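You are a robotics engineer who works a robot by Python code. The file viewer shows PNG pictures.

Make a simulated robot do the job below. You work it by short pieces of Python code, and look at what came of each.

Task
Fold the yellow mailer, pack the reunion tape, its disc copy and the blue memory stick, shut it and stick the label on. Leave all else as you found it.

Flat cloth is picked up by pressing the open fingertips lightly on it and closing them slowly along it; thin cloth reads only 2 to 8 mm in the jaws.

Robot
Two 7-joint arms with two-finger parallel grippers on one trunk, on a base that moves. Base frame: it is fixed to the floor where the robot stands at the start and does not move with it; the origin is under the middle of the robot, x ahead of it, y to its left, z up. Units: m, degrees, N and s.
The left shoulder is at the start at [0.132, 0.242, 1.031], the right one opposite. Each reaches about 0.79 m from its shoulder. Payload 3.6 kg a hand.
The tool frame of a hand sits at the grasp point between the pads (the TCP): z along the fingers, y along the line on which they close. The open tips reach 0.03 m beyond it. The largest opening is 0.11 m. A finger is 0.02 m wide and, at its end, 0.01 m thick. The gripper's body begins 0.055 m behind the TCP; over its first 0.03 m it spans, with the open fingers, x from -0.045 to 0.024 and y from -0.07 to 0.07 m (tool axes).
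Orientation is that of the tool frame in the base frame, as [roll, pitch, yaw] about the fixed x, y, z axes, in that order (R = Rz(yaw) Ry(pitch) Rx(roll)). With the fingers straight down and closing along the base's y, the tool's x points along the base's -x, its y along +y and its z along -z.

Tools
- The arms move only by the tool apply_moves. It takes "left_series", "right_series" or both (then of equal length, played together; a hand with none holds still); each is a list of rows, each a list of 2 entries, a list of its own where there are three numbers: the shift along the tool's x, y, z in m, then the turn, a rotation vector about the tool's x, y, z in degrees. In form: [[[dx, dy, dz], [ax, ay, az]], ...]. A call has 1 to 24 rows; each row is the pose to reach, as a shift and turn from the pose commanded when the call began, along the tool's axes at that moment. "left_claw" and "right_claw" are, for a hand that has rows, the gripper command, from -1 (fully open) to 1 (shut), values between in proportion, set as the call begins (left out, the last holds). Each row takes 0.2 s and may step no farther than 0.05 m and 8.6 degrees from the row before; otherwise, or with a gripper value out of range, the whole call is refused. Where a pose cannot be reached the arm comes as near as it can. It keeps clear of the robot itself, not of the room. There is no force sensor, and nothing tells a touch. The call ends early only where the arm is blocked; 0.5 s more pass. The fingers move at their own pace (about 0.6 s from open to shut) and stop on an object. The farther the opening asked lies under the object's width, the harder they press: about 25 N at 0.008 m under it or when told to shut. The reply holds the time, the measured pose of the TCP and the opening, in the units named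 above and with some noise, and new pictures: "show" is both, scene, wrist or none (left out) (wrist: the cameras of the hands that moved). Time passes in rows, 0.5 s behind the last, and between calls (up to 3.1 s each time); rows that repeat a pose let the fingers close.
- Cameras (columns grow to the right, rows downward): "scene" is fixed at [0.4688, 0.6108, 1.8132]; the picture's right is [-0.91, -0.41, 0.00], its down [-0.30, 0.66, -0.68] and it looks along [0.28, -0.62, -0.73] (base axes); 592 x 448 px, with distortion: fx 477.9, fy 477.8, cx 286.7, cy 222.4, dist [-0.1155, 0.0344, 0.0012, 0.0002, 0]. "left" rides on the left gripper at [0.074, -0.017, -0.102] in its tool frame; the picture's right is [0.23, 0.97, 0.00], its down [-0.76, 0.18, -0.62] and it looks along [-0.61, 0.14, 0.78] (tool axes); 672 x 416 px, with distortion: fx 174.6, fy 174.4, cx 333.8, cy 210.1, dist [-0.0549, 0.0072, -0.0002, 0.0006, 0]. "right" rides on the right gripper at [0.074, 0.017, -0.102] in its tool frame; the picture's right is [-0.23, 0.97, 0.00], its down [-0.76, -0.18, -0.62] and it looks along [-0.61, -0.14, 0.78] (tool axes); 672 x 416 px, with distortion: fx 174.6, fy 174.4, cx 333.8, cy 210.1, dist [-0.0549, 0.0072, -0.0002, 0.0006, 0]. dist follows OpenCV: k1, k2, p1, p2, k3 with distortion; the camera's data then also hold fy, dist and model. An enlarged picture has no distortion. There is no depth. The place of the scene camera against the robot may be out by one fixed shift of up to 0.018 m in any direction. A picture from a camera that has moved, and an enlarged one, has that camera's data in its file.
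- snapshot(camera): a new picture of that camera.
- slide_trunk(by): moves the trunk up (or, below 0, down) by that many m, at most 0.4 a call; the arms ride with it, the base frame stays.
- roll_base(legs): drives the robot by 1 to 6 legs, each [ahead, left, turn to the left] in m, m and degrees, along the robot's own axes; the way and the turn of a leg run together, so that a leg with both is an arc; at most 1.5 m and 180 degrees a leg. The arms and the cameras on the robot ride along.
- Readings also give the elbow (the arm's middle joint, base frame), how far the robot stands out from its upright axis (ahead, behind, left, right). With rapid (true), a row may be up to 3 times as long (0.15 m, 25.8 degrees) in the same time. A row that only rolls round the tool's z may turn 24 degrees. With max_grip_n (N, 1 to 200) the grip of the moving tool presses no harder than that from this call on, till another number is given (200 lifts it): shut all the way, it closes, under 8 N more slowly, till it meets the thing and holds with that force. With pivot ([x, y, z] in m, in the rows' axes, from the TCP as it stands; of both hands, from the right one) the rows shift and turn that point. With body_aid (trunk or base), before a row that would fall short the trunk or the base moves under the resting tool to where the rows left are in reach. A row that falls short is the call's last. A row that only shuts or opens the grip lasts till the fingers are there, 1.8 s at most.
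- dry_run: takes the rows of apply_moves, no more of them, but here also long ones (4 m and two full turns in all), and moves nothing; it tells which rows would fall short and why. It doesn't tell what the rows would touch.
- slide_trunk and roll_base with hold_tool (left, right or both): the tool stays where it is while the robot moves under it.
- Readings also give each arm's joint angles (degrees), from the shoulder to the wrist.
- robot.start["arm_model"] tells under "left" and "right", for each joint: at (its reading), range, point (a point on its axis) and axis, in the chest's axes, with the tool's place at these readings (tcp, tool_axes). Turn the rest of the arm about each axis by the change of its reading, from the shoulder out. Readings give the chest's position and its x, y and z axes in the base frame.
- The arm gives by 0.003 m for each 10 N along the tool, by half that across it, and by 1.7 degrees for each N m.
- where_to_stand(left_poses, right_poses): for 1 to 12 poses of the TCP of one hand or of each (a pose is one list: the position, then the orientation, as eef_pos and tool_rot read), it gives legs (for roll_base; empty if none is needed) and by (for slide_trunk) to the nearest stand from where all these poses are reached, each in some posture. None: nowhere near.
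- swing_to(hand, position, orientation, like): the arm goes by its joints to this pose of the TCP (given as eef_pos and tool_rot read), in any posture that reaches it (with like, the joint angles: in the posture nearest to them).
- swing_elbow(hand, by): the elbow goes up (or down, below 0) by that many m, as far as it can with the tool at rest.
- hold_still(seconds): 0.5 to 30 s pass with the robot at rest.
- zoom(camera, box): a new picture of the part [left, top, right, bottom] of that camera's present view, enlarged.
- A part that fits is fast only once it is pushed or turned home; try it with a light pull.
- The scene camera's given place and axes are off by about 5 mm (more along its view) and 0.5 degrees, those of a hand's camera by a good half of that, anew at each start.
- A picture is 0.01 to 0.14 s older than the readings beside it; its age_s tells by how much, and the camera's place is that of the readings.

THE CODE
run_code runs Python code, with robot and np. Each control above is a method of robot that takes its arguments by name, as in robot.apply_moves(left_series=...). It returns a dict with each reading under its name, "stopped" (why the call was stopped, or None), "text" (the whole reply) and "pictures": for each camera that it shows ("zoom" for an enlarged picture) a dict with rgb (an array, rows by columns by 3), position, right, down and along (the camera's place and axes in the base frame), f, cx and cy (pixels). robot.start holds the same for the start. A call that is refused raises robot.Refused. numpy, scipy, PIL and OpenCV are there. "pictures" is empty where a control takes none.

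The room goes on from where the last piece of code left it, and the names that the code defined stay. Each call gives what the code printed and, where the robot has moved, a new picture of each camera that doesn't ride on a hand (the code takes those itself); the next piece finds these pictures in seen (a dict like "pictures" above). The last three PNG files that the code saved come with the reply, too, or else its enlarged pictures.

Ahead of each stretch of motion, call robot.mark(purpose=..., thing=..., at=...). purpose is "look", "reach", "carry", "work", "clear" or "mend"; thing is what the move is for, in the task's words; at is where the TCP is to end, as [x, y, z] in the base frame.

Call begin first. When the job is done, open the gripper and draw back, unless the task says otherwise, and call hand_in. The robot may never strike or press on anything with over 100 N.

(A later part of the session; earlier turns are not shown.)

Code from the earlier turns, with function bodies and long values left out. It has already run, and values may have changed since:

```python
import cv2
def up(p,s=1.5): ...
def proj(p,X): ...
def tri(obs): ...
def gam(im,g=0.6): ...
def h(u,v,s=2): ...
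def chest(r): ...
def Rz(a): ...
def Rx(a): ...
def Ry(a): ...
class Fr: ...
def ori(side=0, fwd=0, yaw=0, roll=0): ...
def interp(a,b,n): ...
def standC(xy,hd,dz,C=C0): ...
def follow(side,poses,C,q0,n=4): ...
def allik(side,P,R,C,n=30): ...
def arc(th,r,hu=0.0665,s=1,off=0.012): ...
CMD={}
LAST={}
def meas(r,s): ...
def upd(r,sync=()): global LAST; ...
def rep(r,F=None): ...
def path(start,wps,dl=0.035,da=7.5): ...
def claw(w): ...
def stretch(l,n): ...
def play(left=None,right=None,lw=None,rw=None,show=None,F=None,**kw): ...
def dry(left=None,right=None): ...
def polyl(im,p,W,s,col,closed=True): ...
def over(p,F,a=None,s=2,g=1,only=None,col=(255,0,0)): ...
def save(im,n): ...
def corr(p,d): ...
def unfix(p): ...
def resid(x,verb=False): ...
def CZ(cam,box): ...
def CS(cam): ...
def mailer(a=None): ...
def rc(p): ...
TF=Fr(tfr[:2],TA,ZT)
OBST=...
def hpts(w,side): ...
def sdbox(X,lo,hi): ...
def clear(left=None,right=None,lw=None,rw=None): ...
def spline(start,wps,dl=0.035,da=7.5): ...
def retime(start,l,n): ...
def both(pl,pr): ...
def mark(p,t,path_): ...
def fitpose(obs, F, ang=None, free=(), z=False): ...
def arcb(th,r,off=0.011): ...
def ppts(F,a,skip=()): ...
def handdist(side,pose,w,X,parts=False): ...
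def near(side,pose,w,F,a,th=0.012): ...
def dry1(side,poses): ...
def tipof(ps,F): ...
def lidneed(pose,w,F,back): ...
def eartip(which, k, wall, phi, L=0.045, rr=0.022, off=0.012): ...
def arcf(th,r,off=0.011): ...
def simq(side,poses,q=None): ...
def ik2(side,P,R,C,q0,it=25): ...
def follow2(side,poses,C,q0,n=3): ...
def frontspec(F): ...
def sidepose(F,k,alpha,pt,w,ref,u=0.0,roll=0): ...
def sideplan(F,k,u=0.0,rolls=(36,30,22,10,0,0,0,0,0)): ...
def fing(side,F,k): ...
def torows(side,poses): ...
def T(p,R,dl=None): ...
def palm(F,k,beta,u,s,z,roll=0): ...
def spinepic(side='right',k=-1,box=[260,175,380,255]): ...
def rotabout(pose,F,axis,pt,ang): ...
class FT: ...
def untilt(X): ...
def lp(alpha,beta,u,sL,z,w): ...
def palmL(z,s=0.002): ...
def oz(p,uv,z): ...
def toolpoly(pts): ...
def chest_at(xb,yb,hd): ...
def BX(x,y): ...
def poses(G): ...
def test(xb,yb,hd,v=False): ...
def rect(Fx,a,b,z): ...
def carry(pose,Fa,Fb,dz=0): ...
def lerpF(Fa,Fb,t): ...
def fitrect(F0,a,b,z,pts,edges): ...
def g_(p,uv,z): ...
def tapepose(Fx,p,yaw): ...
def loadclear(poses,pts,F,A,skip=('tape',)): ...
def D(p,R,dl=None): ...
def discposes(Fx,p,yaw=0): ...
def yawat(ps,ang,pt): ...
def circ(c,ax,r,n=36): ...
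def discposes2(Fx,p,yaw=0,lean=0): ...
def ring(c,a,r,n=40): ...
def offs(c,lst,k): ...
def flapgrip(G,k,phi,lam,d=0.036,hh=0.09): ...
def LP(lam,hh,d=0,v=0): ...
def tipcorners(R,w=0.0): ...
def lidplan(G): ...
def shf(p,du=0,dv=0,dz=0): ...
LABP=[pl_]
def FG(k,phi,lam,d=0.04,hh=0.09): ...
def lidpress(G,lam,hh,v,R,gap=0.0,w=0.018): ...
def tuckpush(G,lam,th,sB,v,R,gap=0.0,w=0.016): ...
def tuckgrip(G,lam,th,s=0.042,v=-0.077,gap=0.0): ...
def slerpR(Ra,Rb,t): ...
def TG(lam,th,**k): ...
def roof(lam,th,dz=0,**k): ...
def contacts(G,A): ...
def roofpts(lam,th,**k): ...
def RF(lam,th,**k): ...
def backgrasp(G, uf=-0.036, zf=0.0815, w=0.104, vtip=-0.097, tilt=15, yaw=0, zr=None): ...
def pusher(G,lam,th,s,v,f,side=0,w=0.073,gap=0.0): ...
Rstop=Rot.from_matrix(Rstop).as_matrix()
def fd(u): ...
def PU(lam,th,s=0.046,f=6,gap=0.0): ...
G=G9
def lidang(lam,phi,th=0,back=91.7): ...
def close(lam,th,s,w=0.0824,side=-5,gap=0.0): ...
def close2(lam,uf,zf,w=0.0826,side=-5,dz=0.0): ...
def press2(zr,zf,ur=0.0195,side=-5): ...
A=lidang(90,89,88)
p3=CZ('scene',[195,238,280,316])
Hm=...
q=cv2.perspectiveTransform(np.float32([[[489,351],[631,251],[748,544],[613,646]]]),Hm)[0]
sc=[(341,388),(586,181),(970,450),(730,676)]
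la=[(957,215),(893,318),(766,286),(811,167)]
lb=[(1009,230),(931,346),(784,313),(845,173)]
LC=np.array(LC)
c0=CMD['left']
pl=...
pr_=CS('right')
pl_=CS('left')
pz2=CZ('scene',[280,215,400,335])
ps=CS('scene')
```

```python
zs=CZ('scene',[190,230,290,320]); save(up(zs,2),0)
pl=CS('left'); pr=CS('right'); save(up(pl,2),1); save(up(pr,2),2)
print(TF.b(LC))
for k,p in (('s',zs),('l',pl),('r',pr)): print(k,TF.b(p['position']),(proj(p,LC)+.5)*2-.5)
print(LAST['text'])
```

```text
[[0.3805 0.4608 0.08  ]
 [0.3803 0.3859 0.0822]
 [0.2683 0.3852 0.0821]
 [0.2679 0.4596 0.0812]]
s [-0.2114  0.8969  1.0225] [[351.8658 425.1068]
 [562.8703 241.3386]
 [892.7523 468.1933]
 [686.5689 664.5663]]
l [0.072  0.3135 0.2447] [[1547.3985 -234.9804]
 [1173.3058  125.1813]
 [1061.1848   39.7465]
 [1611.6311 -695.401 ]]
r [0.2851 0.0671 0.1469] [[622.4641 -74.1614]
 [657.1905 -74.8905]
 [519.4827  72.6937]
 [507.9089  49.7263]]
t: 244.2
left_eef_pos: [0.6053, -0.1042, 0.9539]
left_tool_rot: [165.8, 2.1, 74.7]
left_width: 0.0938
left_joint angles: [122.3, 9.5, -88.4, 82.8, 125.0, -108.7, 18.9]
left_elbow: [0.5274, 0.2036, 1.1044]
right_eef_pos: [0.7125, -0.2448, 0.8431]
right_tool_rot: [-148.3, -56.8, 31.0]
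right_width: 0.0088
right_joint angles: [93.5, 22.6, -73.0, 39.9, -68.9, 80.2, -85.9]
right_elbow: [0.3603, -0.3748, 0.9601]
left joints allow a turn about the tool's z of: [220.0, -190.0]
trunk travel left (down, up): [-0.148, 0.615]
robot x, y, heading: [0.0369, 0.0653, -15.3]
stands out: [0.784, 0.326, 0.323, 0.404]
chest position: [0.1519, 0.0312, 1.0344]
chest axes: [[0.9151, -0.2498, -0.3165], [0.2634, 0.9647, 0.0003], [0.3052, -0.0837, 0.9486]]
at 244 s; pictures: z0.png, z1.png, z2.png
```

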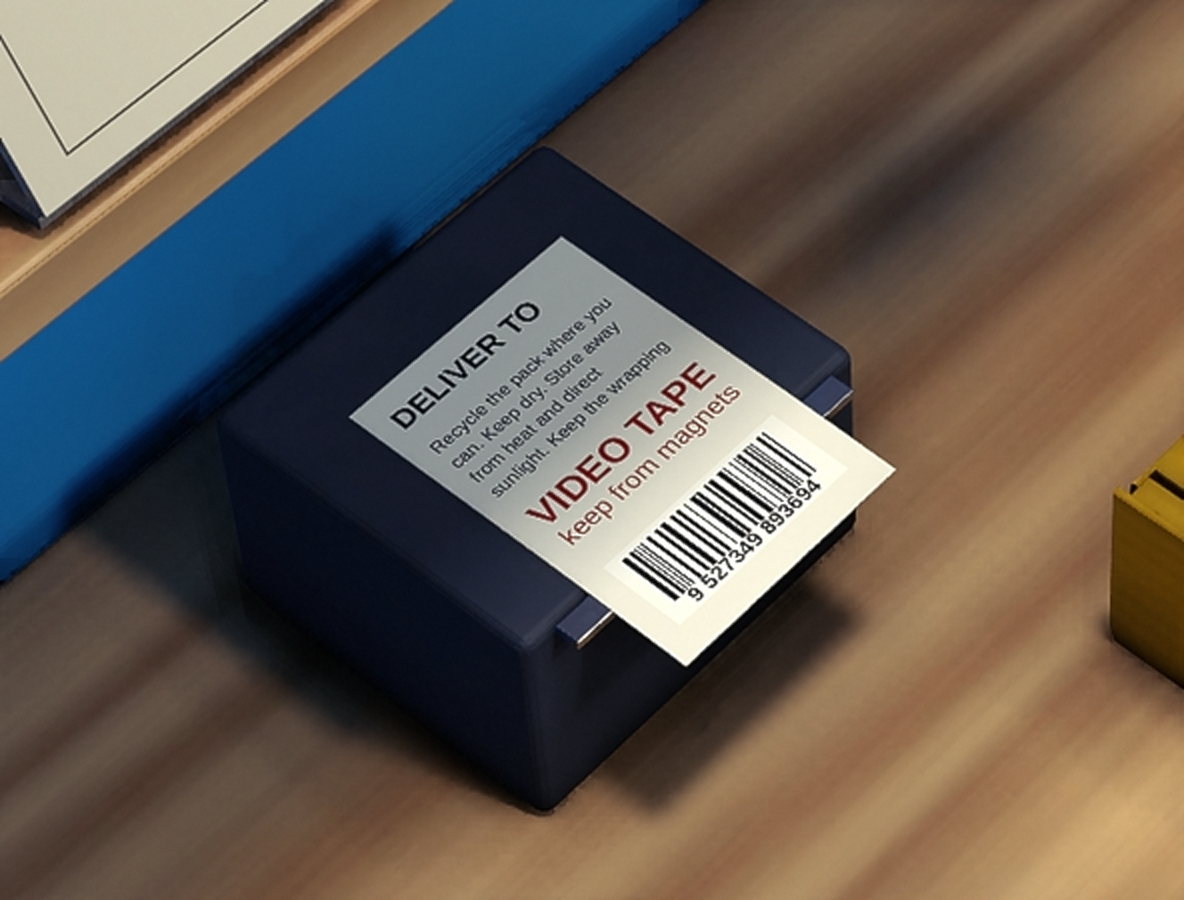

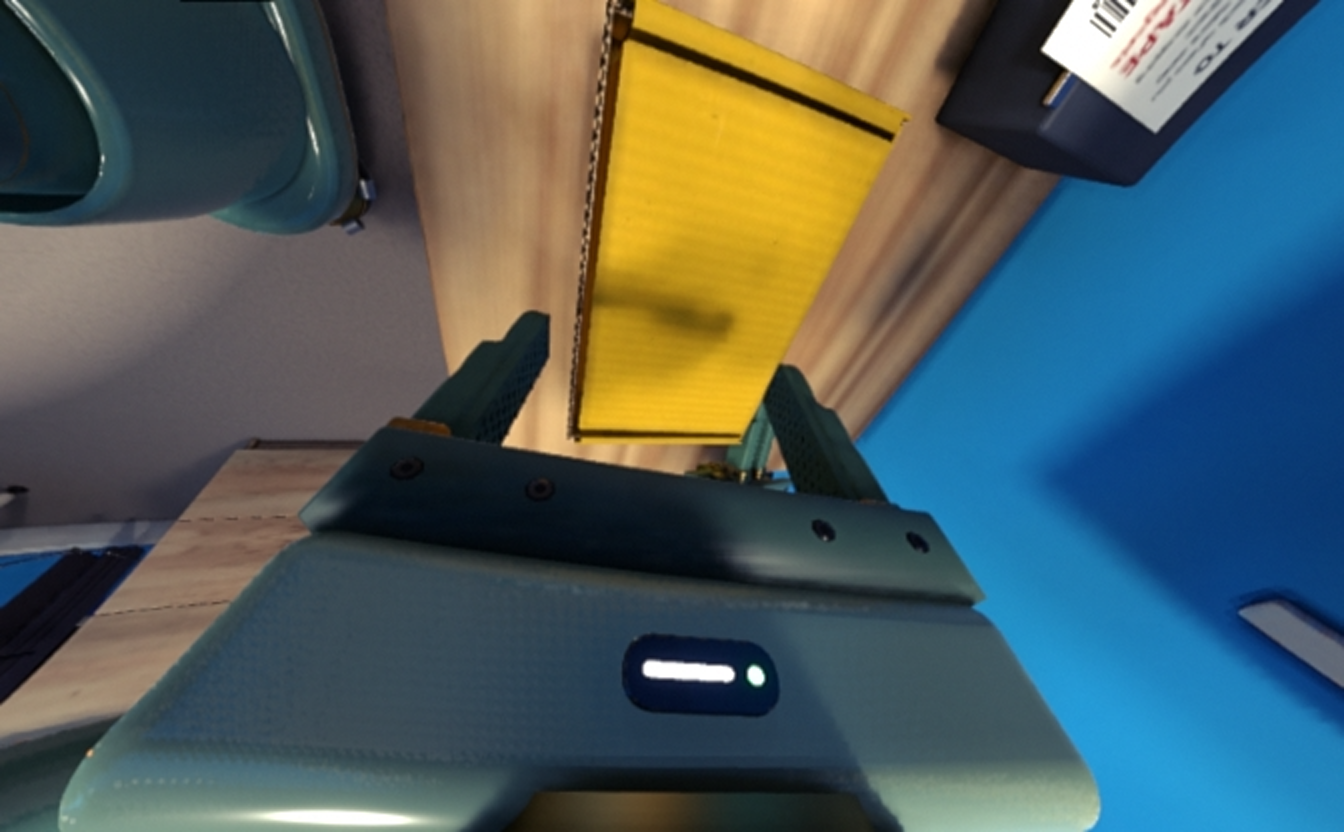

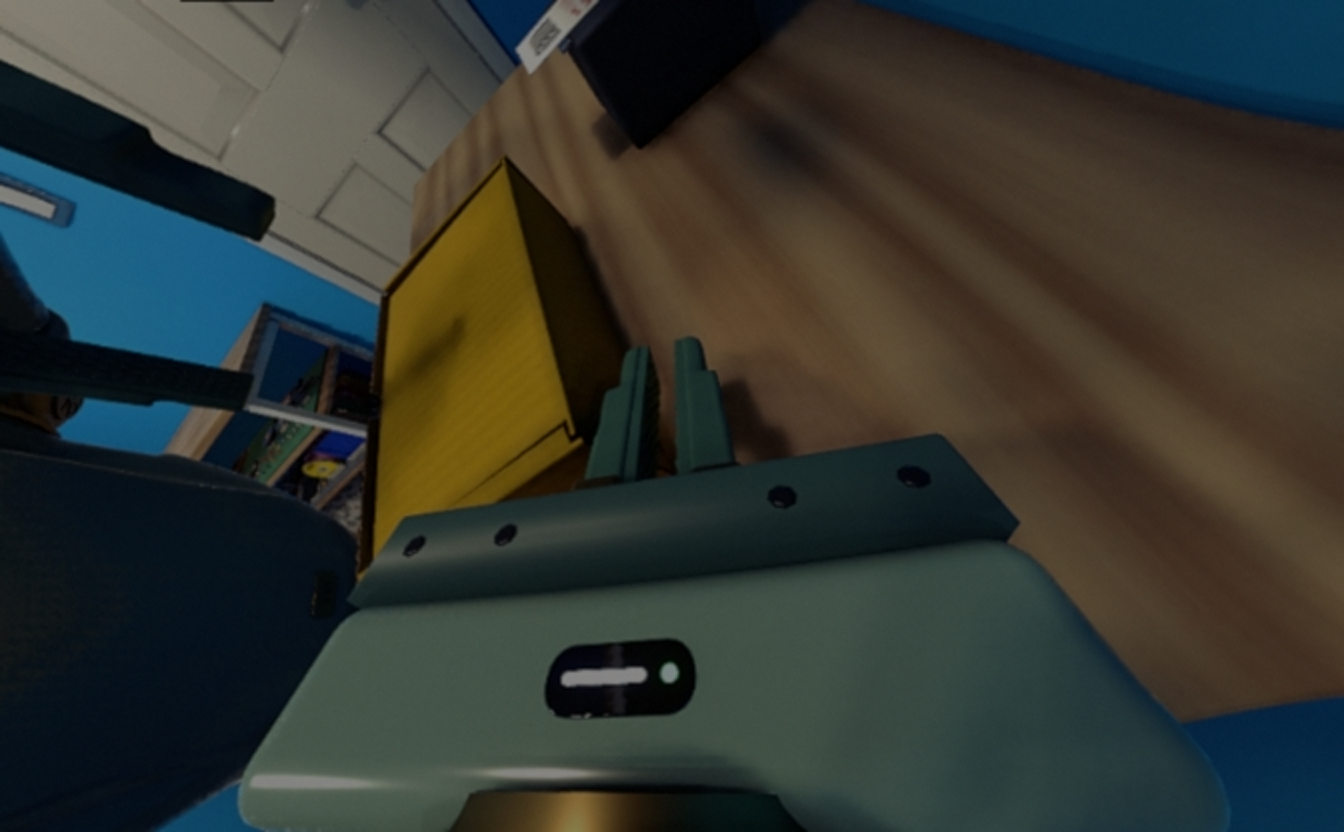

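```python
for nm,obs in dict(FR=[(zs,h(896,469)),(pl,h(1043,50)),(pr,h(529,73))],FRlr=[(pl,h(1043,50)),(pr,h(529,73))],FRsr=[(zs,h(896,469)),(pr,h(529,73))],FRsl=[(zs,h(896,469)),(pl,h(1043,50))],FL=[(zs,h(686,666)),(pr,h(516,49))],RR=[(zs,h(561,236)),(pl,h(1158,133))],lipR=[(zs,h(852,393)),(pl,h(1043,103))]).items():
    X,r=tri(obs); print(nm,TF.b(X),r)
print(TF.b(G.w(np.zeros(3))),G.a,TF.a)
for z in (0.074,0.078,0.081):
    print(z,[np.round(TF.b(oz(zs,uv,z))[:2],4) for uv in ((349,415),(561,236),(896,469),(686,666),(852,393),(579,646))])
```

```text
FR [0.271  0.3827 0.0773] [0.0011 0.0019 0.0027]
FRlr [0.2718 0.3836 0.0769] [0.0022 0.0022]
FRsr [0.2715 0.3826 0.0782] [0.0018 0.0018]
FRsl [0.2697 0.3824 0.0766] [0.0007 0.0007]
FL [0.2715 0.4582 0.0775] [0.0018 0.0018]
RR [0.3844 0.3829 0.0773] [0.0007 0.0007]
lipR [0.2949 0.3706 0.0733] [0.0013 0.0013]
[0.1603 0.2356 0.    ] -14.70891771889875 -15.003782175924762
0.074 [array([0.3871, 0.4563]), array([0.3871, 0.3805]), array([0.2717, 0.3805]), array([0.2713, 0.4567]), array([0.2957, 0.3699]), array([0.2949, 0.4691])]
0.078 [array([0.3845, 0.4581]), array([0.3845, 0.3827]), array([0.2696, 0.3827]), array([0.2693, 0.4585]), array([0.2936, 0.3721]), array([0.2927, 0.4709])]
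0.081 [array([0.3827, 0.4595]), array([0.3827, 0.3843]), array([0.2681, 0.3843]), array([0.2678, 0.4599]), array([0.292 , 0.3738]), array([0.2911, 0.4722])]
at 244 s; pictures: none, as the robot has not moved
```

```python
OBST['label']=(TF,[0.270,0.382,0.0765],[0.385,0.458,0.0775]); OBST['disp']=(TF,[0.294,0.357,0],[0.415,0.481,0.076])
YW=-12
RL=ori(0,88,YW,90); print(np.round(RL,2))
def TT(p,R,dl=None):
    x=TF.tip(np.array(p,float),R); return x if dl is None else (x[0],x[1],dl)
dirL=np.array([np.cos(np.radians(YW)),np.sin(np.radians(YW)),0])
gp=np.array([0.286,0.420,0.077])
pre=gp-0.045*dirL
Lp=spline(CMD['left'],[TT([0.165,0.335,0.135],ori(0,42,-5,90)),TT([0.215,0.425,0.098],ori(0,76,YW,90)),TT(pre,RL)])
print(len(Lp))
for i,ps in enumerate(Lp): print(i,np.round(tipof(ps,TF),3),near('left',ps,0.06,G,A,0.025))
clear(left=Lp,lw=0.04)
C=chest(LAST)
o=follow2('left',Lp+[TT(gp,RL)],C,LAST['left_joint angles'])
for q,e in o[::2]+o[-1:]: print(np.round(q),np.round(e,4))
dry(left=Lp)
print([ (j['range']) for j in robot.start['arm_model']['left']['joints']] if 'joints' in robot.start['arm_model']['left'] else robot.start['arm_model']['left'].keys())
```

```text
[[ 0.21  0.03  0.98]
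 [ 0.98 -0.01 -0.21]
 [-0.    1.   -0.03]]
11
0 [0.131 0.262 0.128] []
1 [0.142 0.287 0.13 ] []
2 [0.153 0.31  0.132] []
3 [0.163 0.332 0.135] []
4 [0.173 0.353 0.135] []
5 [0.182 0.376 0.13 ] []
6 [0.19  0.397 0.121] []
7 [0.2   0.414 0.111] []
8 [0.212 0.424 0.1  ] []
9 [0.226 0.427 0.09 ] []
10 [0.242 0.429 0.077] []
n 11 {'Ltable': (0.0197, 10), 'Llabel': (0.0319, 10)}
[ 121.   14.  -87.   90.  117. -108.   20.] 0.0
[ 118.   25.  -86.  104.  100. -105.   19.] 0.0
[111.  35. -83. 114.  81. -99.  14.] 0.0
[ 99.  46. -80. 121.  55. -85.   6.] 0.0
[ 86.  52. -77. 120.  25. -67.   4.] 0.0
[ 72.  48. -71. 109.  -9. -54.  14.] 0.0
[ 75.  42. -71.  98. -10. -48.  11.] 0.0
every row is in reach
dict_keys(['at', 'range', 'point', 'axis', 'slides', 'tcp', 'tool_axes'])
at 244 s; pictures: scene
```

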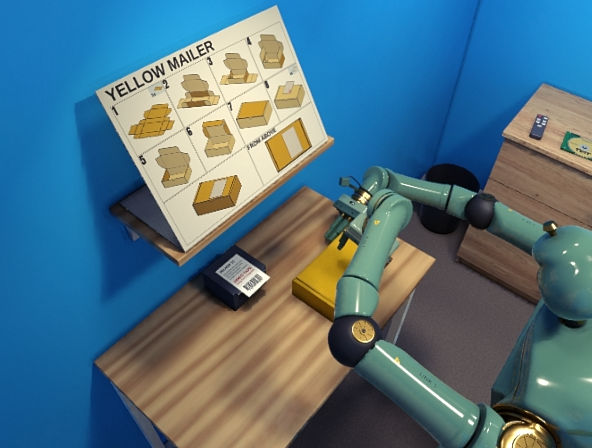

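```python
print(robot.start['arm_model']['right']['range'])
print(np.round(G.R.T@Rstop if True else 0,2)); print(np.round(G.R.T@CMD['right'][1],2))
for roll in (90,-90): print(roll,np.round(ori(62,0,0,roll),2))
RP=ori(22,10,0,90); print(np.round(RP,2))
Rp=spline(CMD['right'],[T([0.108,-0.085,0.062],ori(56,3,0,90)),T([0.095,-0.075,0.115],ori(38,8,0,90)),T([0.055,-0.045,0.145],RP)])
for i,ps in enumerate(Rp): print(i,np.round(tipof(ps,G),3),near('right',ps,0.009,G,A,0.02))
o=follow2('right',Rp+[T([0.04,-0.02,0.0665],RP),T([-0.045,-0.02,0.0665],RP)],C,LAST['right_joint angles'])
for q,e in o: print(np.round(q),np.round(e,4))
l2,r2=both(Lp,Rp); clear(l2,r2,0.04,0.009); dry(l2,r2)
# placing pose of the left
RPL=ori(0,80,YW,90)
seq=Lp+[TT(gp,RL),TT(gp+[-0.02,0,0.035],RL),T([0.0,0.10,0.125],RL),T([-0.042,-0.02,0.10],RPL),T([-0.042,-0.02,0.083],RPL),T([-0.09,-0.01,0.09],RPL)]
o=follow2('left',seq,C,LAST['left_joint angles'],n=6)
for (q,e),ps in list(zip(o,seq))[-6:]: print(np.round(q),np.round(e,4),near('left',ps,0.001,G,A,0.025))
```

```text
[[-66.0, 170.0], [-23.0, 147.0], [-147.0, 147.0], [2.0, 144.0], [-164.0, 164.0], [-164.0, 164.0], [-172.0, 172.0]]
[[ 0.27  0.96 -0.1 ]
 [ 0.48 -0.04  0.88]
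 [ 0.83 -0.29 -0.47]]
[[ 0.38  0.92  0.12]
 [ 0.39 -0.28  0.87]
 [ 0.83 -0.29 -0.47]]
90 [[-0.    1.    0.  ]
 [ 0.47  0.    0.88]
 [ 0.88  0.   -0.47]]
-90 [[-0.   -1.    0.  ]
 [-0.47  0.    0.88]
 [-0.88  0.   -0.47]]
[[-0.07  0.98  0.16]
 [ 0.93  0.    0.37]
 [ 0.37  0.17 -0.91]]
0 [ 0.101 -0.081  0.035] ['f-back 10', 'f-lid 16', 'f-dR 18', 'f-ebR 11', 'f-oR 8', 'f-iR 14']
1 [ 0.105 -0.083  0.04 ] ['f-back 16', 'f-lid 19', 'f-ebR 16', 'f-oR 13', 'f-iR 19']
2 [ 0.107 -0.084  0.049] ['f-back 19', 'f-ebR 19', 'f-oR 17']
3 [ 0.108 -0.085  0.058] ['f-oR 18']
4 [ 0.108 -0.085  0.071] []
5 [ 0.104 -0.082  0.09 ] []
6 [ 0.098 -0.077  0.109] []
7 [ 0.089 -0.071  0.123] []
8 [ 0.074 -0.059  0.135] []
9 [ 0.055 -0.045  0.145] []
[  96.   15.  -74.   24.  -71.   92. -104.] 0.0
[ 100.    8.  -79.    7.  -71.  103. -120.] 0.0048
[ 102.    6.  -88.    4.  -66.  105. -127.] 0.0092
[ 104.    6.  -93.    5.  -63.  105. -129.] 0.007
[ 106.    8.  -91.   11.  -67.  101. -126.] 0.0004
[ 109.   17.  -89.   33.  -72.   90. -110.] 0.0
[ 113.   19.  -89.   42.  -79.   88. -100.] 0.0
[116.  20. -90.  49. -85.  87. -92.] 0.0
[119.  20. -91.  56. -91.  88. -84.] 0.0
[122.  19. -93.  62. -96.  90. -76.] 0.0
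[ 114.   20.  -93.   70. -100.   80.  -66.] 0.0
[ 116.   30.  -93.   97. -106.   78.  -47.] 0.0
n 11 {'Ltable': (0.0197, 10), 'Llabel': (0.0319, 10), 'Rtable': (0.0228, 0), 'Rshelf': (0.0245, 8)}
right hand would fall short: row 2, 3, 4, 5 (row 2: the arm is stretched; short by 0.004 m and 4.0 degrees; another posture of the arm reaches the last pose; with body_aid the robot looks for a place from which the rows are in reach)
[ 72.  41. -66.  98.  -9. -46.   6.] 0.0 []
[ 73.  44. -64. 106.  -1. -52.   2.] 0.0 []
[ 65.  35. -63. 127.   4. -82.   2.] 0.0 ['body-front 17', 'body-lid 23', 'body-tuck 24', 'body-efL 18', 'body-oL 18', 'body-iL 23']
[  61.    9.  -65.  120.    7. -102.   -1.] 0.0 ['f-front 23', 'f-lid 23', 'f-tuck 23']
[ 58.  10. -66. 119.   4. -99.  -1.] 0.0 ['f-front 6', 'f-lid 6', 'f-tuck 6']
[  51.    9.  -66.  128.    1. -105.   -5.] 0.0 ['f-front 25']
at 244 s; pictures: scene
```

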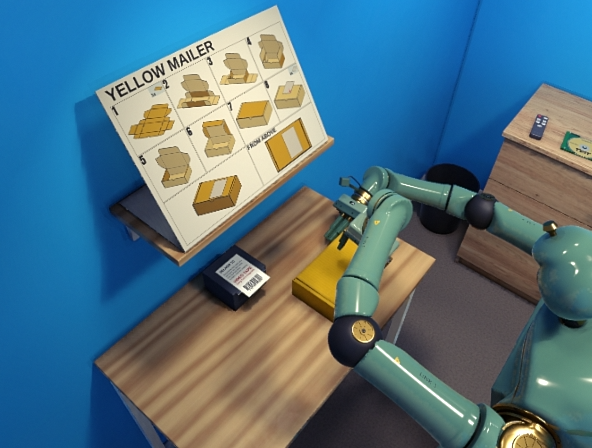

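```python
R0=G.R.T@CMD['right'][1]
RP=ori(28,14,0,90)
Rp=spline(CMD['right'],[T([0.103,-0.084,0.062],slerpR(R0,RP,0.1)),T([0.088,-0.076,0.105],slerpR(R0,RP,0.5)),T([0.050,-0.045,0.135],RP)])
for i,ps in enumerate(Rp): print(i,np.round(tipof(ps,G),3),near('right',ps,0.009,G,A,0.02))
o=follow2('right',Rp+[T([0.04,-0.02,0.0665],RP),T([-0.045,-0.02,0.0665],RP)],C,LAST['right_joint angles'])
for q,e in o: print(np.round(q),np.round(e,4))
l2,r2=both(Lp,Rp); clear(l2,r2,0.04,0.009); dry(l2,r2)
clear([T([-0.042,-0.02,0.083],RPL)],[T([0.04,-0.02,0.0665],RP)],0.001,0.009)
```

```text
0 [ 0.103 -0.084  0.062] ['f-back 13', 'f-lid 14', 'f-dR 17', 'f-ebR 15', 'f-oR 12', 'f-iR 14']
1 [ 0.1   -0.083  0.082] []
2 [ 0.093 -0.079  0.097] []
3 [ 0.085 -0.074  0.109] []
4 [ 0.076 -0.067  0.12 ] []
5 [ 0.064 -0.057  0.128] []
6 [ 0.05  -0.045  0.135] []
[ 98.  22. -75.  39. -72.  84. -86.] 0.0
[102.  23. -77.  43. -76.  84. -85.] 0.0
[105.  24. -79.  49. -80.  83. -82.] 0.0
[108.  25. -81.  54. -84.  83. -80.] 0.0
[111.  26. -83.  60. -89.  82. -78.] 0.0
[115.  26. -85.  66. -93.  82. -75.] 0.0
[118.  25. -88.  72. -97.  82. -72.] 0.0
[ 111.   25.  -89.   76. -101.   74.  -64.] 0.0
[ 112.   34.  -90.  102. -108.   71.  -46.] 0.0
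n 11 {'Ltable': (0.0197, 10), 'Llabel': (0.0319, 10), 'Rtable': (0.0395, 0), 'Rshelf': (0.0328, 7)}
every row is in reach
n 1 {'hands': (0.0437, 0), 'Ltable': (0.0436, 0)}
at 244 s; pictures: scene
```

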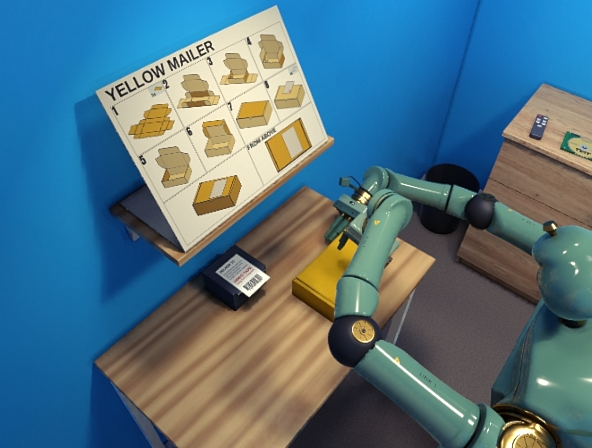

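```python
robot.mark(purpose='reach',thing='label',at=[round(float(v),4) for v in TT(gp,RL)[0]])
r=play(l2,r2,lw=0.036,F=TF)
pl=CS('left'); pr=CS('right'); zs2=CZ('scene',[190,230,340,343])
save(up(pl,2),0); save(up(pr,2),1); save(up(zs2,2),2)
print((proj(pl,TF.w(np.array([[0.270,0.382,0.077],[0.270,0.458,0.077],[0.385,0.458,0.077],[0.385,0.382,0.077]])))+.5)*2-.5)
```

```text
t 246.8 stopped None
left tip [0.2395 0.4297 0.0765] err mm [-2.3  1.1 -0.6] deg [-0.3 -0.1 -0.2] w 0.0354 q [ 82  49 -84 109 -11 -56  24]
right tip [0.2105 0.1885 0.1324] err mm [-0.6 -2.3 -2.6] deg [ 0.2 -0.1 -0. ] w 0.0088 q [119  26 -91  71 -94  79 -72]
[[653.4232 391.673 ]
 [687.7278 270.7045]
 [694.9054 185.6935]
 [668.5781 289.477 ]]
at 247 s; pictures: scene, z0.png, z1.png, z2.png
```

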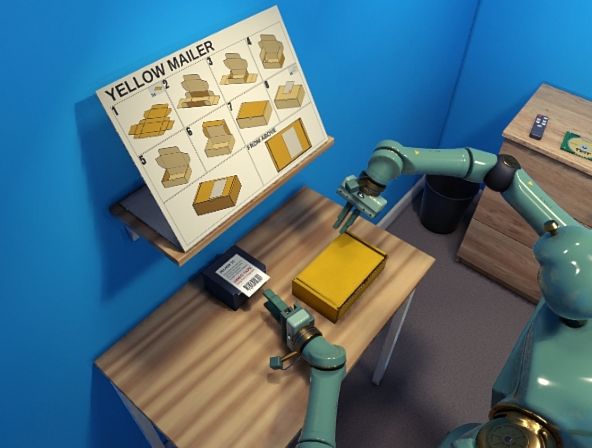

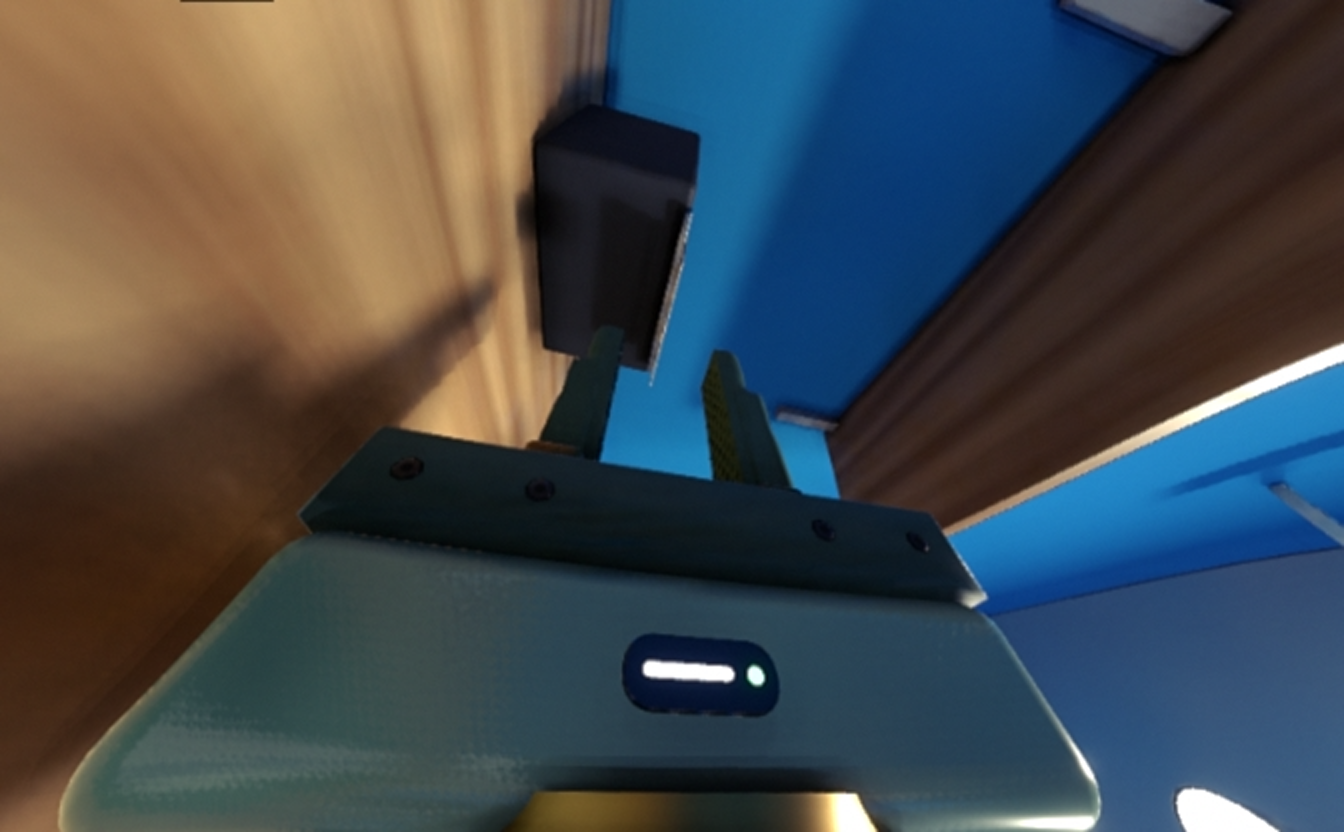

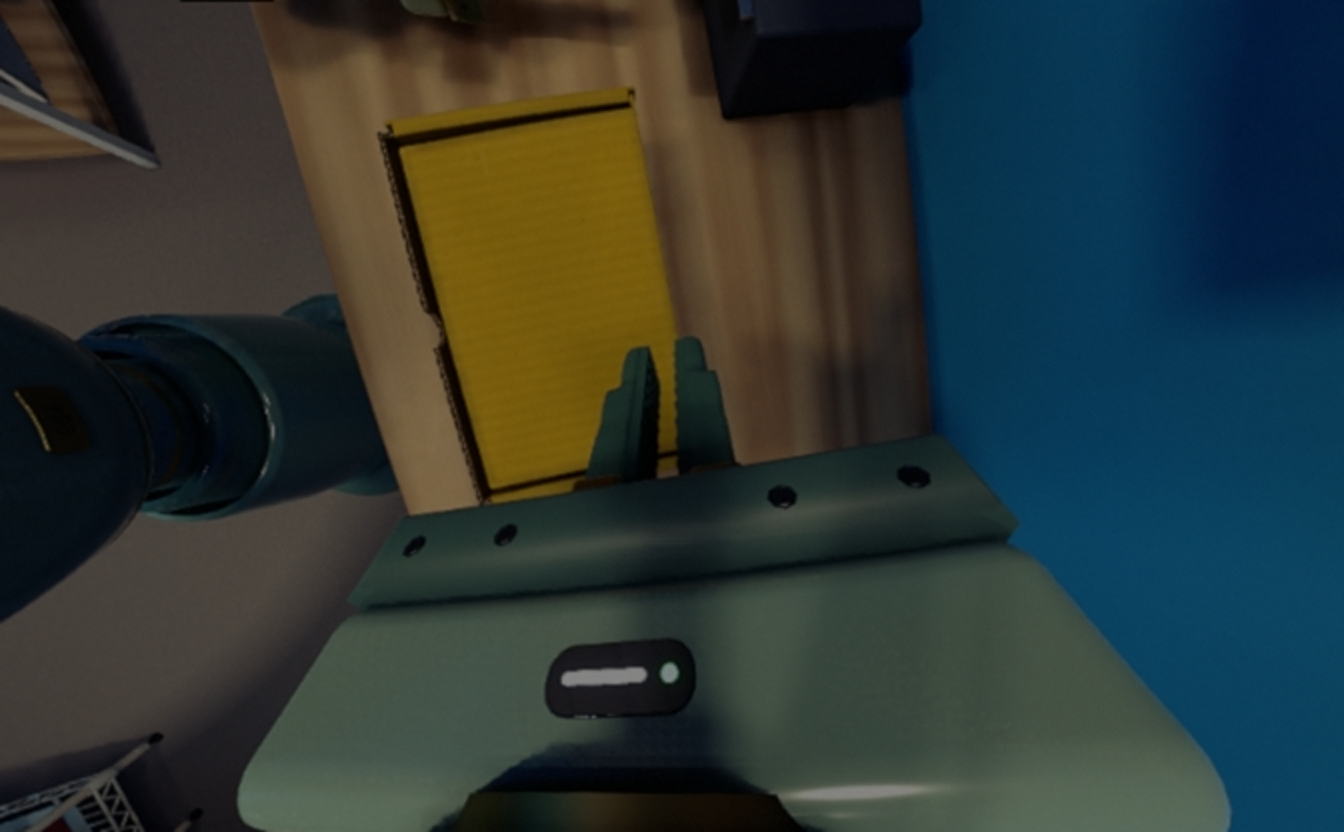

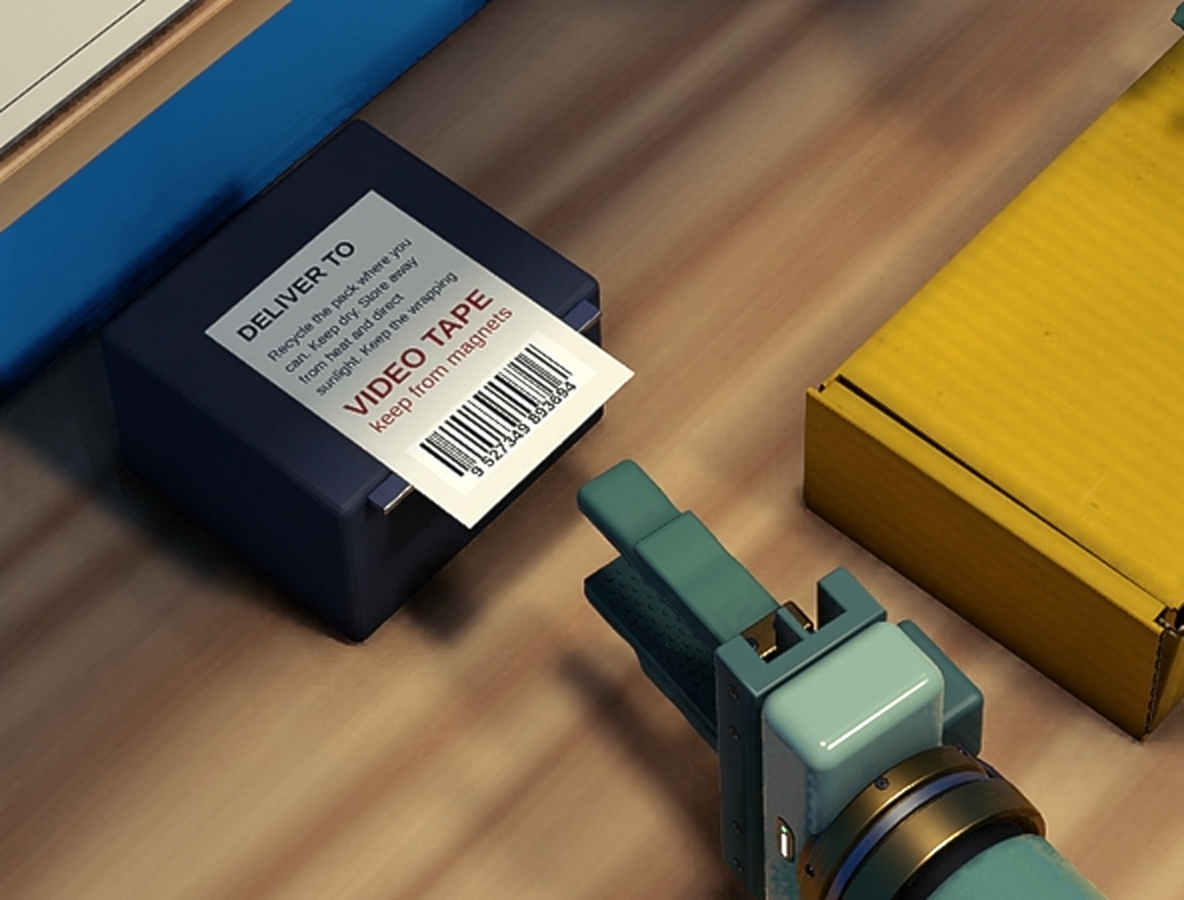

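```python
zl=CZ('left',[270,85,400,205]); im=gam(up(zl,2),0.7) if 'gam' in globals() else up(zl,2)
print(zl['rgb'].shape)
save(im.copy(),0)
LQ=TF.w(np.array([[0.270,0.382,0.077],[0.270,0.458,0.077],[0.385,0.458,0.077],[0.385,0.382,0.077]]))
polyl(im,zl,LQ,2,(255,0,0)); save(im,1)
print((proj(zl,LQ)+.5)*2-.5, TF.b(zl['position']))
```

```text
(416, 672, 3)
[[615.463  769.6201]
 [730.5668 360.2482]
 [755.9035  61.5108]
 [666.0073 424.7163]] [0.1277 0.5284 0.0638]
at 247 s; pictures: z0.png, z1.png
```

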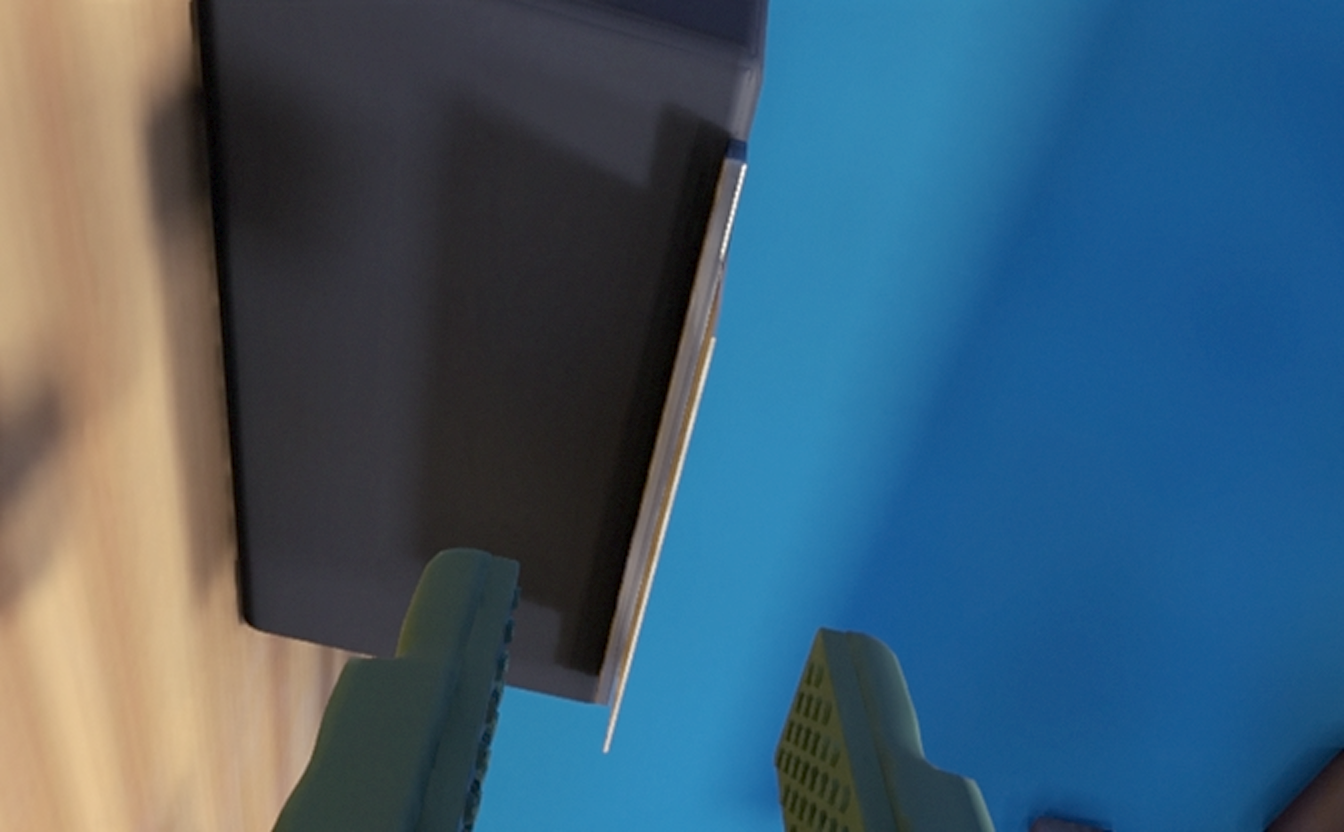

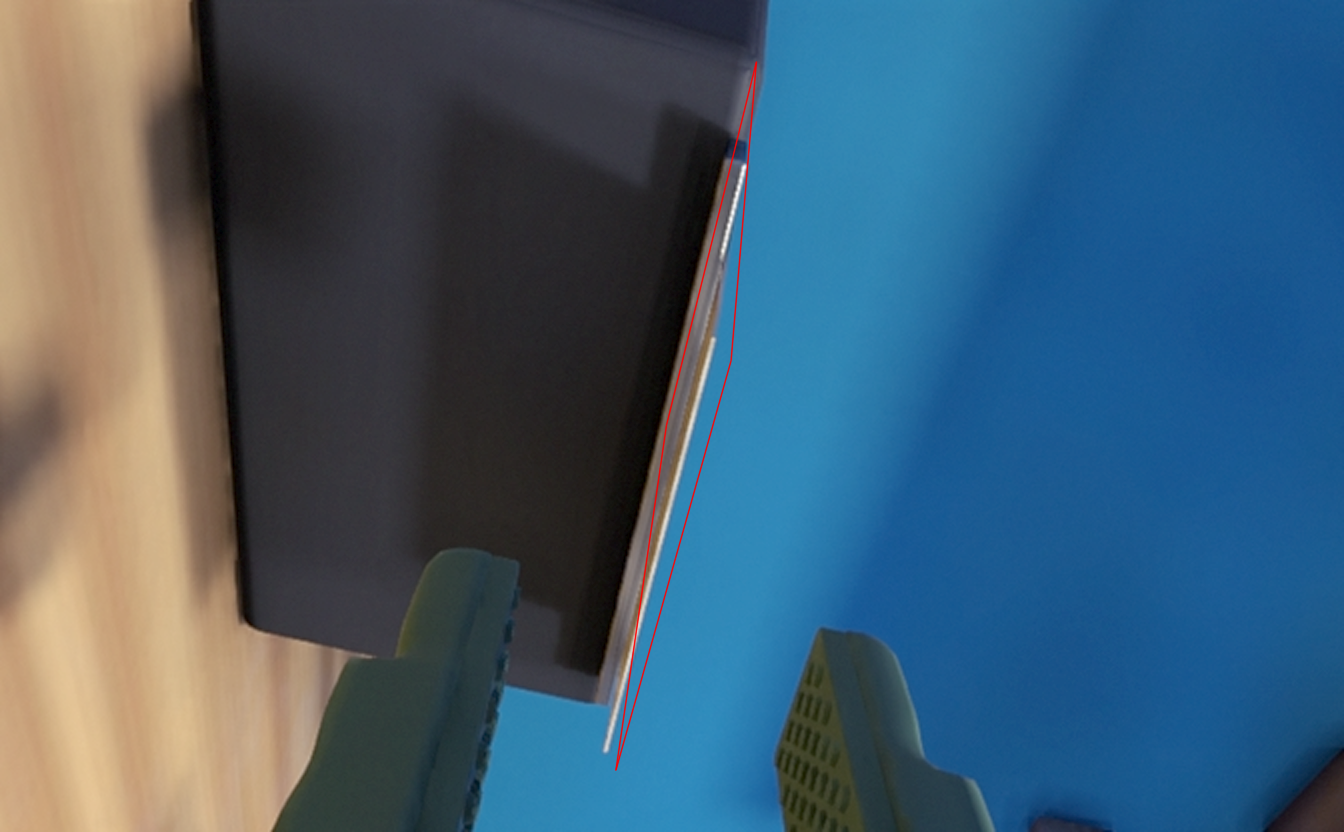

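```python
for nm,obs in dict(FR=[(zs,h(896,469)),(zl,h(606,751))],FL=[(zs,h(686,666)),(zl,h(714,339))],lipL=[(zs,h(579,646)),(zl,h(745,165))],lipR=[(zs,h(852,393)),(zl,h(610,706))]).items():
    X,r=tri(obs); print(nm,TF.b(X),r)
# finger tips seen in the same picture: calibrate
P,R=meas(LAST,'left'); w=LAST['left_width']
for k in (-1,1):
    X=P+R@np.array([0.01,k*w/2,0.03]); print(k,TF.b(X),(proj(zl,X)+.5)*2-.5,(proj(zs2,X)+.5)*2-.5)
for nm,obs in dict(lo=[(zl,h(519,562)),(zs2,h(585,580))]).items():
    X,r=tri(obs); print(nm,TF.b(X),r)
```

```text
FR [0.2722 0.3819 0.0748] [0.0014 0.0014]
FL [0.2714 0.4581 0.0747] [0.0012 0.0012]
lipL [0.2948 0.4703 0.0745] [0.001 0.001]
lipR [0.2958 0.3712 0.0751] [0.001 0.001]
-1 [0.2411 0.4395 0.0588] [532.4729 585.4086] [583.4897 574.5149]
1 [0.2422 0.4394 0.0942] [815.3821 646.2999] [577.2378 505.719 ]
lo [0.241  0.4409 0.0569] [0.0013 0.0013]
at 247 s; pictures: none, as the robot has not moved
```

```python
gp=np.array([0.2888,0.420,0.0762]); RL=ori(0,89,YW,90)
Lp=path(CMD['left'],[TT(gp-0.008*dirL,RL,0.022),TT(gp,RL,0.01)])
mark('reach','label',Lp)
r=play(Lp,lw=0.024,F=TF)
zl=CZ('left',[270,115,400,235]); zs3=CZ('scene',[200,240,300,316])
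save(gam(up(zl,2),0.7),0); save(up(zs3,2),1)
```

```text
t 247.7 stopped None
left tip [0.2885 0.4219 0.0764] err mm [0.3 2.  0.2] deg [-0.1  0.2 -0.3] w 0.0234 q [ 85  43 -84  97 -13 -50  25]
right tip [0.2105 0.1886 0.1326] err mm [-0.5 -2.2 -2.4] deg [ 0.3  0.  -0.1] w 0.0088 q [119  26 -91  71 -94  80 -72]
at 248 s; pictures: scene, z0.png, z1.png
```

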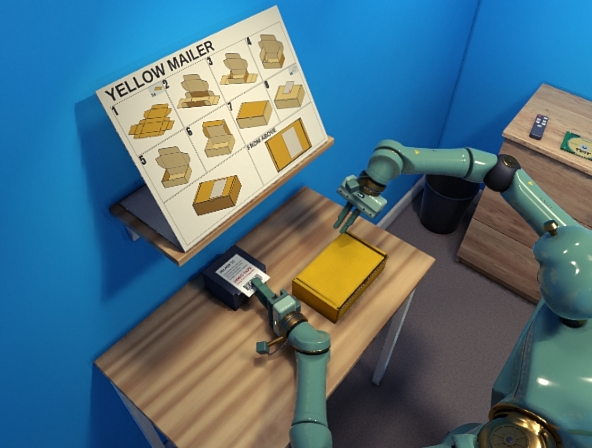

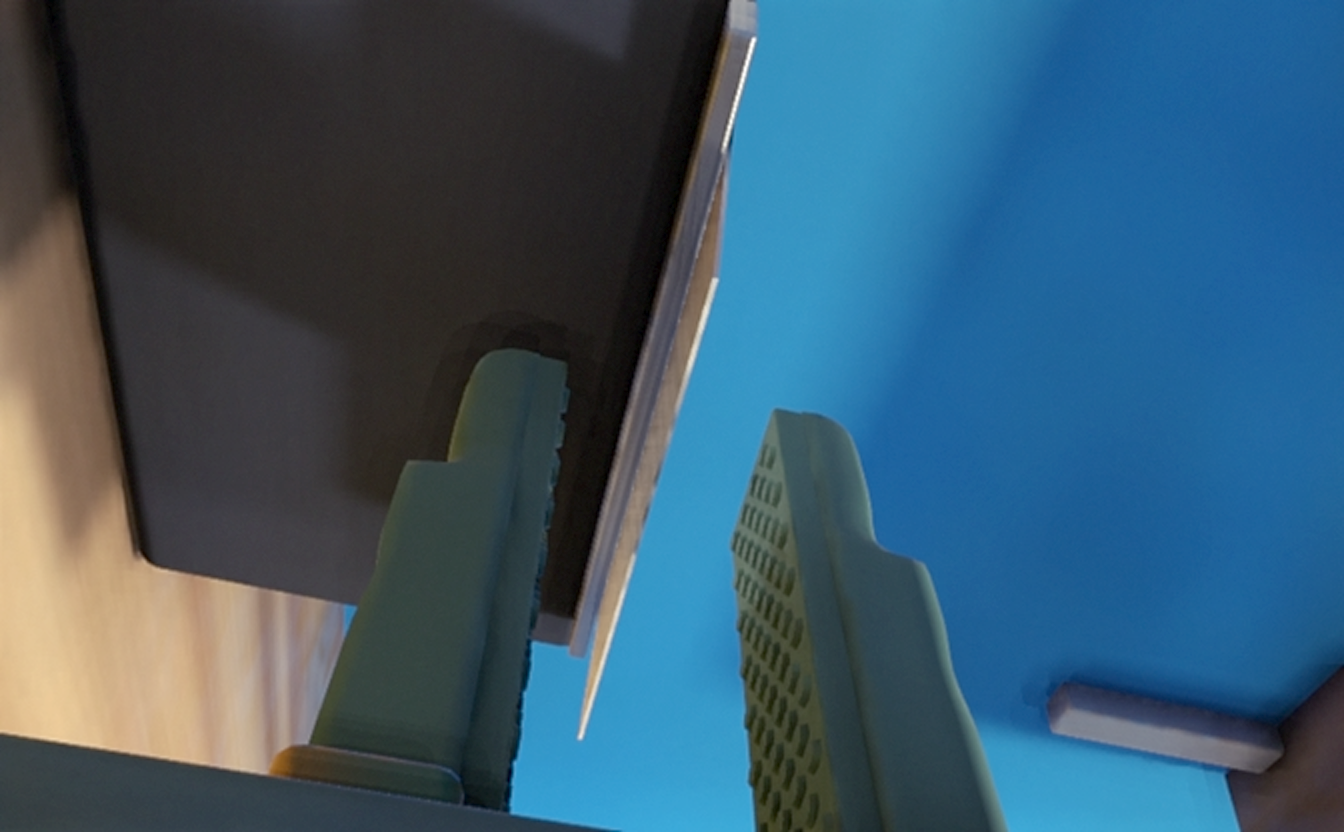

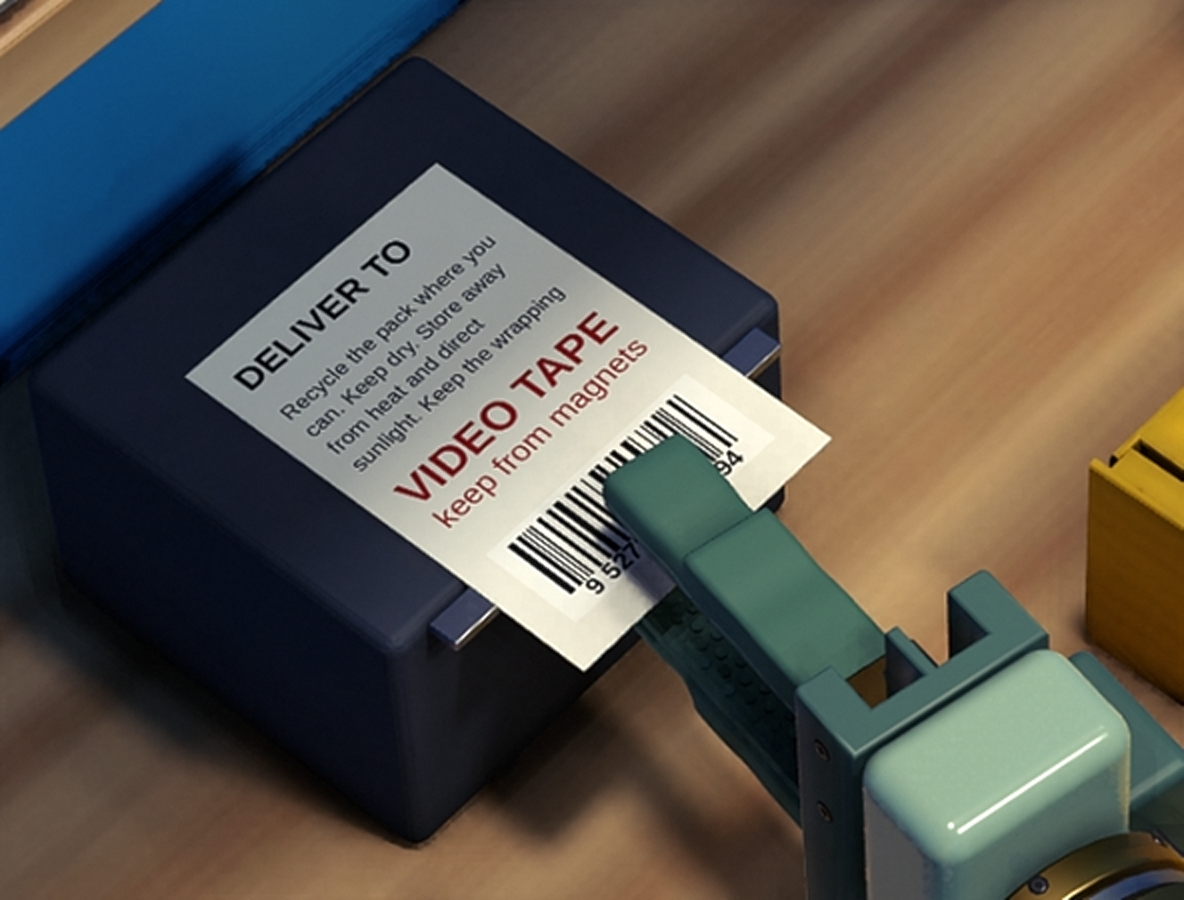

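```python
robot.mark(purpose='reach',thing='label',at=[round(float(v),4) for v in CMD['left'][0]])
r=play([CMD['left']]*2,lw=0.0,F=TF)
GRASP=meas(r,'left')
Lp=path(CMD['left'],[TT(gp+[-0.006,0,0.004],ori(0,90,YW,90),0.004),TT(gp+[-0.022,0,0.012],ori(0,91,YW,90),0.008)])
mark('work','label',Lp)
r=play(Lp,F=TF)
zl=CZ('left',[250,60,420,235]); zs3=CZ('scene',[200,240,300,316])
save(gam(up(zl,2),0.7),0); save(up(zs3,2),1)
```

```text
t 248.5 stopped None
left tip [0.2884 0.4214 0.0767] err mm [0.1 1.5 0.6] deg [-0.1  0.3 -0.1] w 0.0001 q [ 85  43 -84  97 -13 -50  25]
right tip [0.2106 0.1885 0.1323] err mm [-0.5 -2.3 -2.7] deg [ 0.3  0.  -0.2] w 0.0088 q [119  26 -91  71 -94  80 -72]
t 249.9 stopped None
left tip [0.2665 0.4209 0.0885] err mm [-0.1  0.9  0.3] deg [-0.3  0.1  0. ] w 0.0001 q [ 82  46 -83 103 -14 -54  25]
right tip [0.2107 0.1887 0.1326] err mm [-0.4 -2.  -2.3] deg [-0.1 -0.1  0. ] w 0.0088 q [119  26 -91  72 -94  80 -72]
at 250 s; pictures: scene, z0.png, z1.png
```

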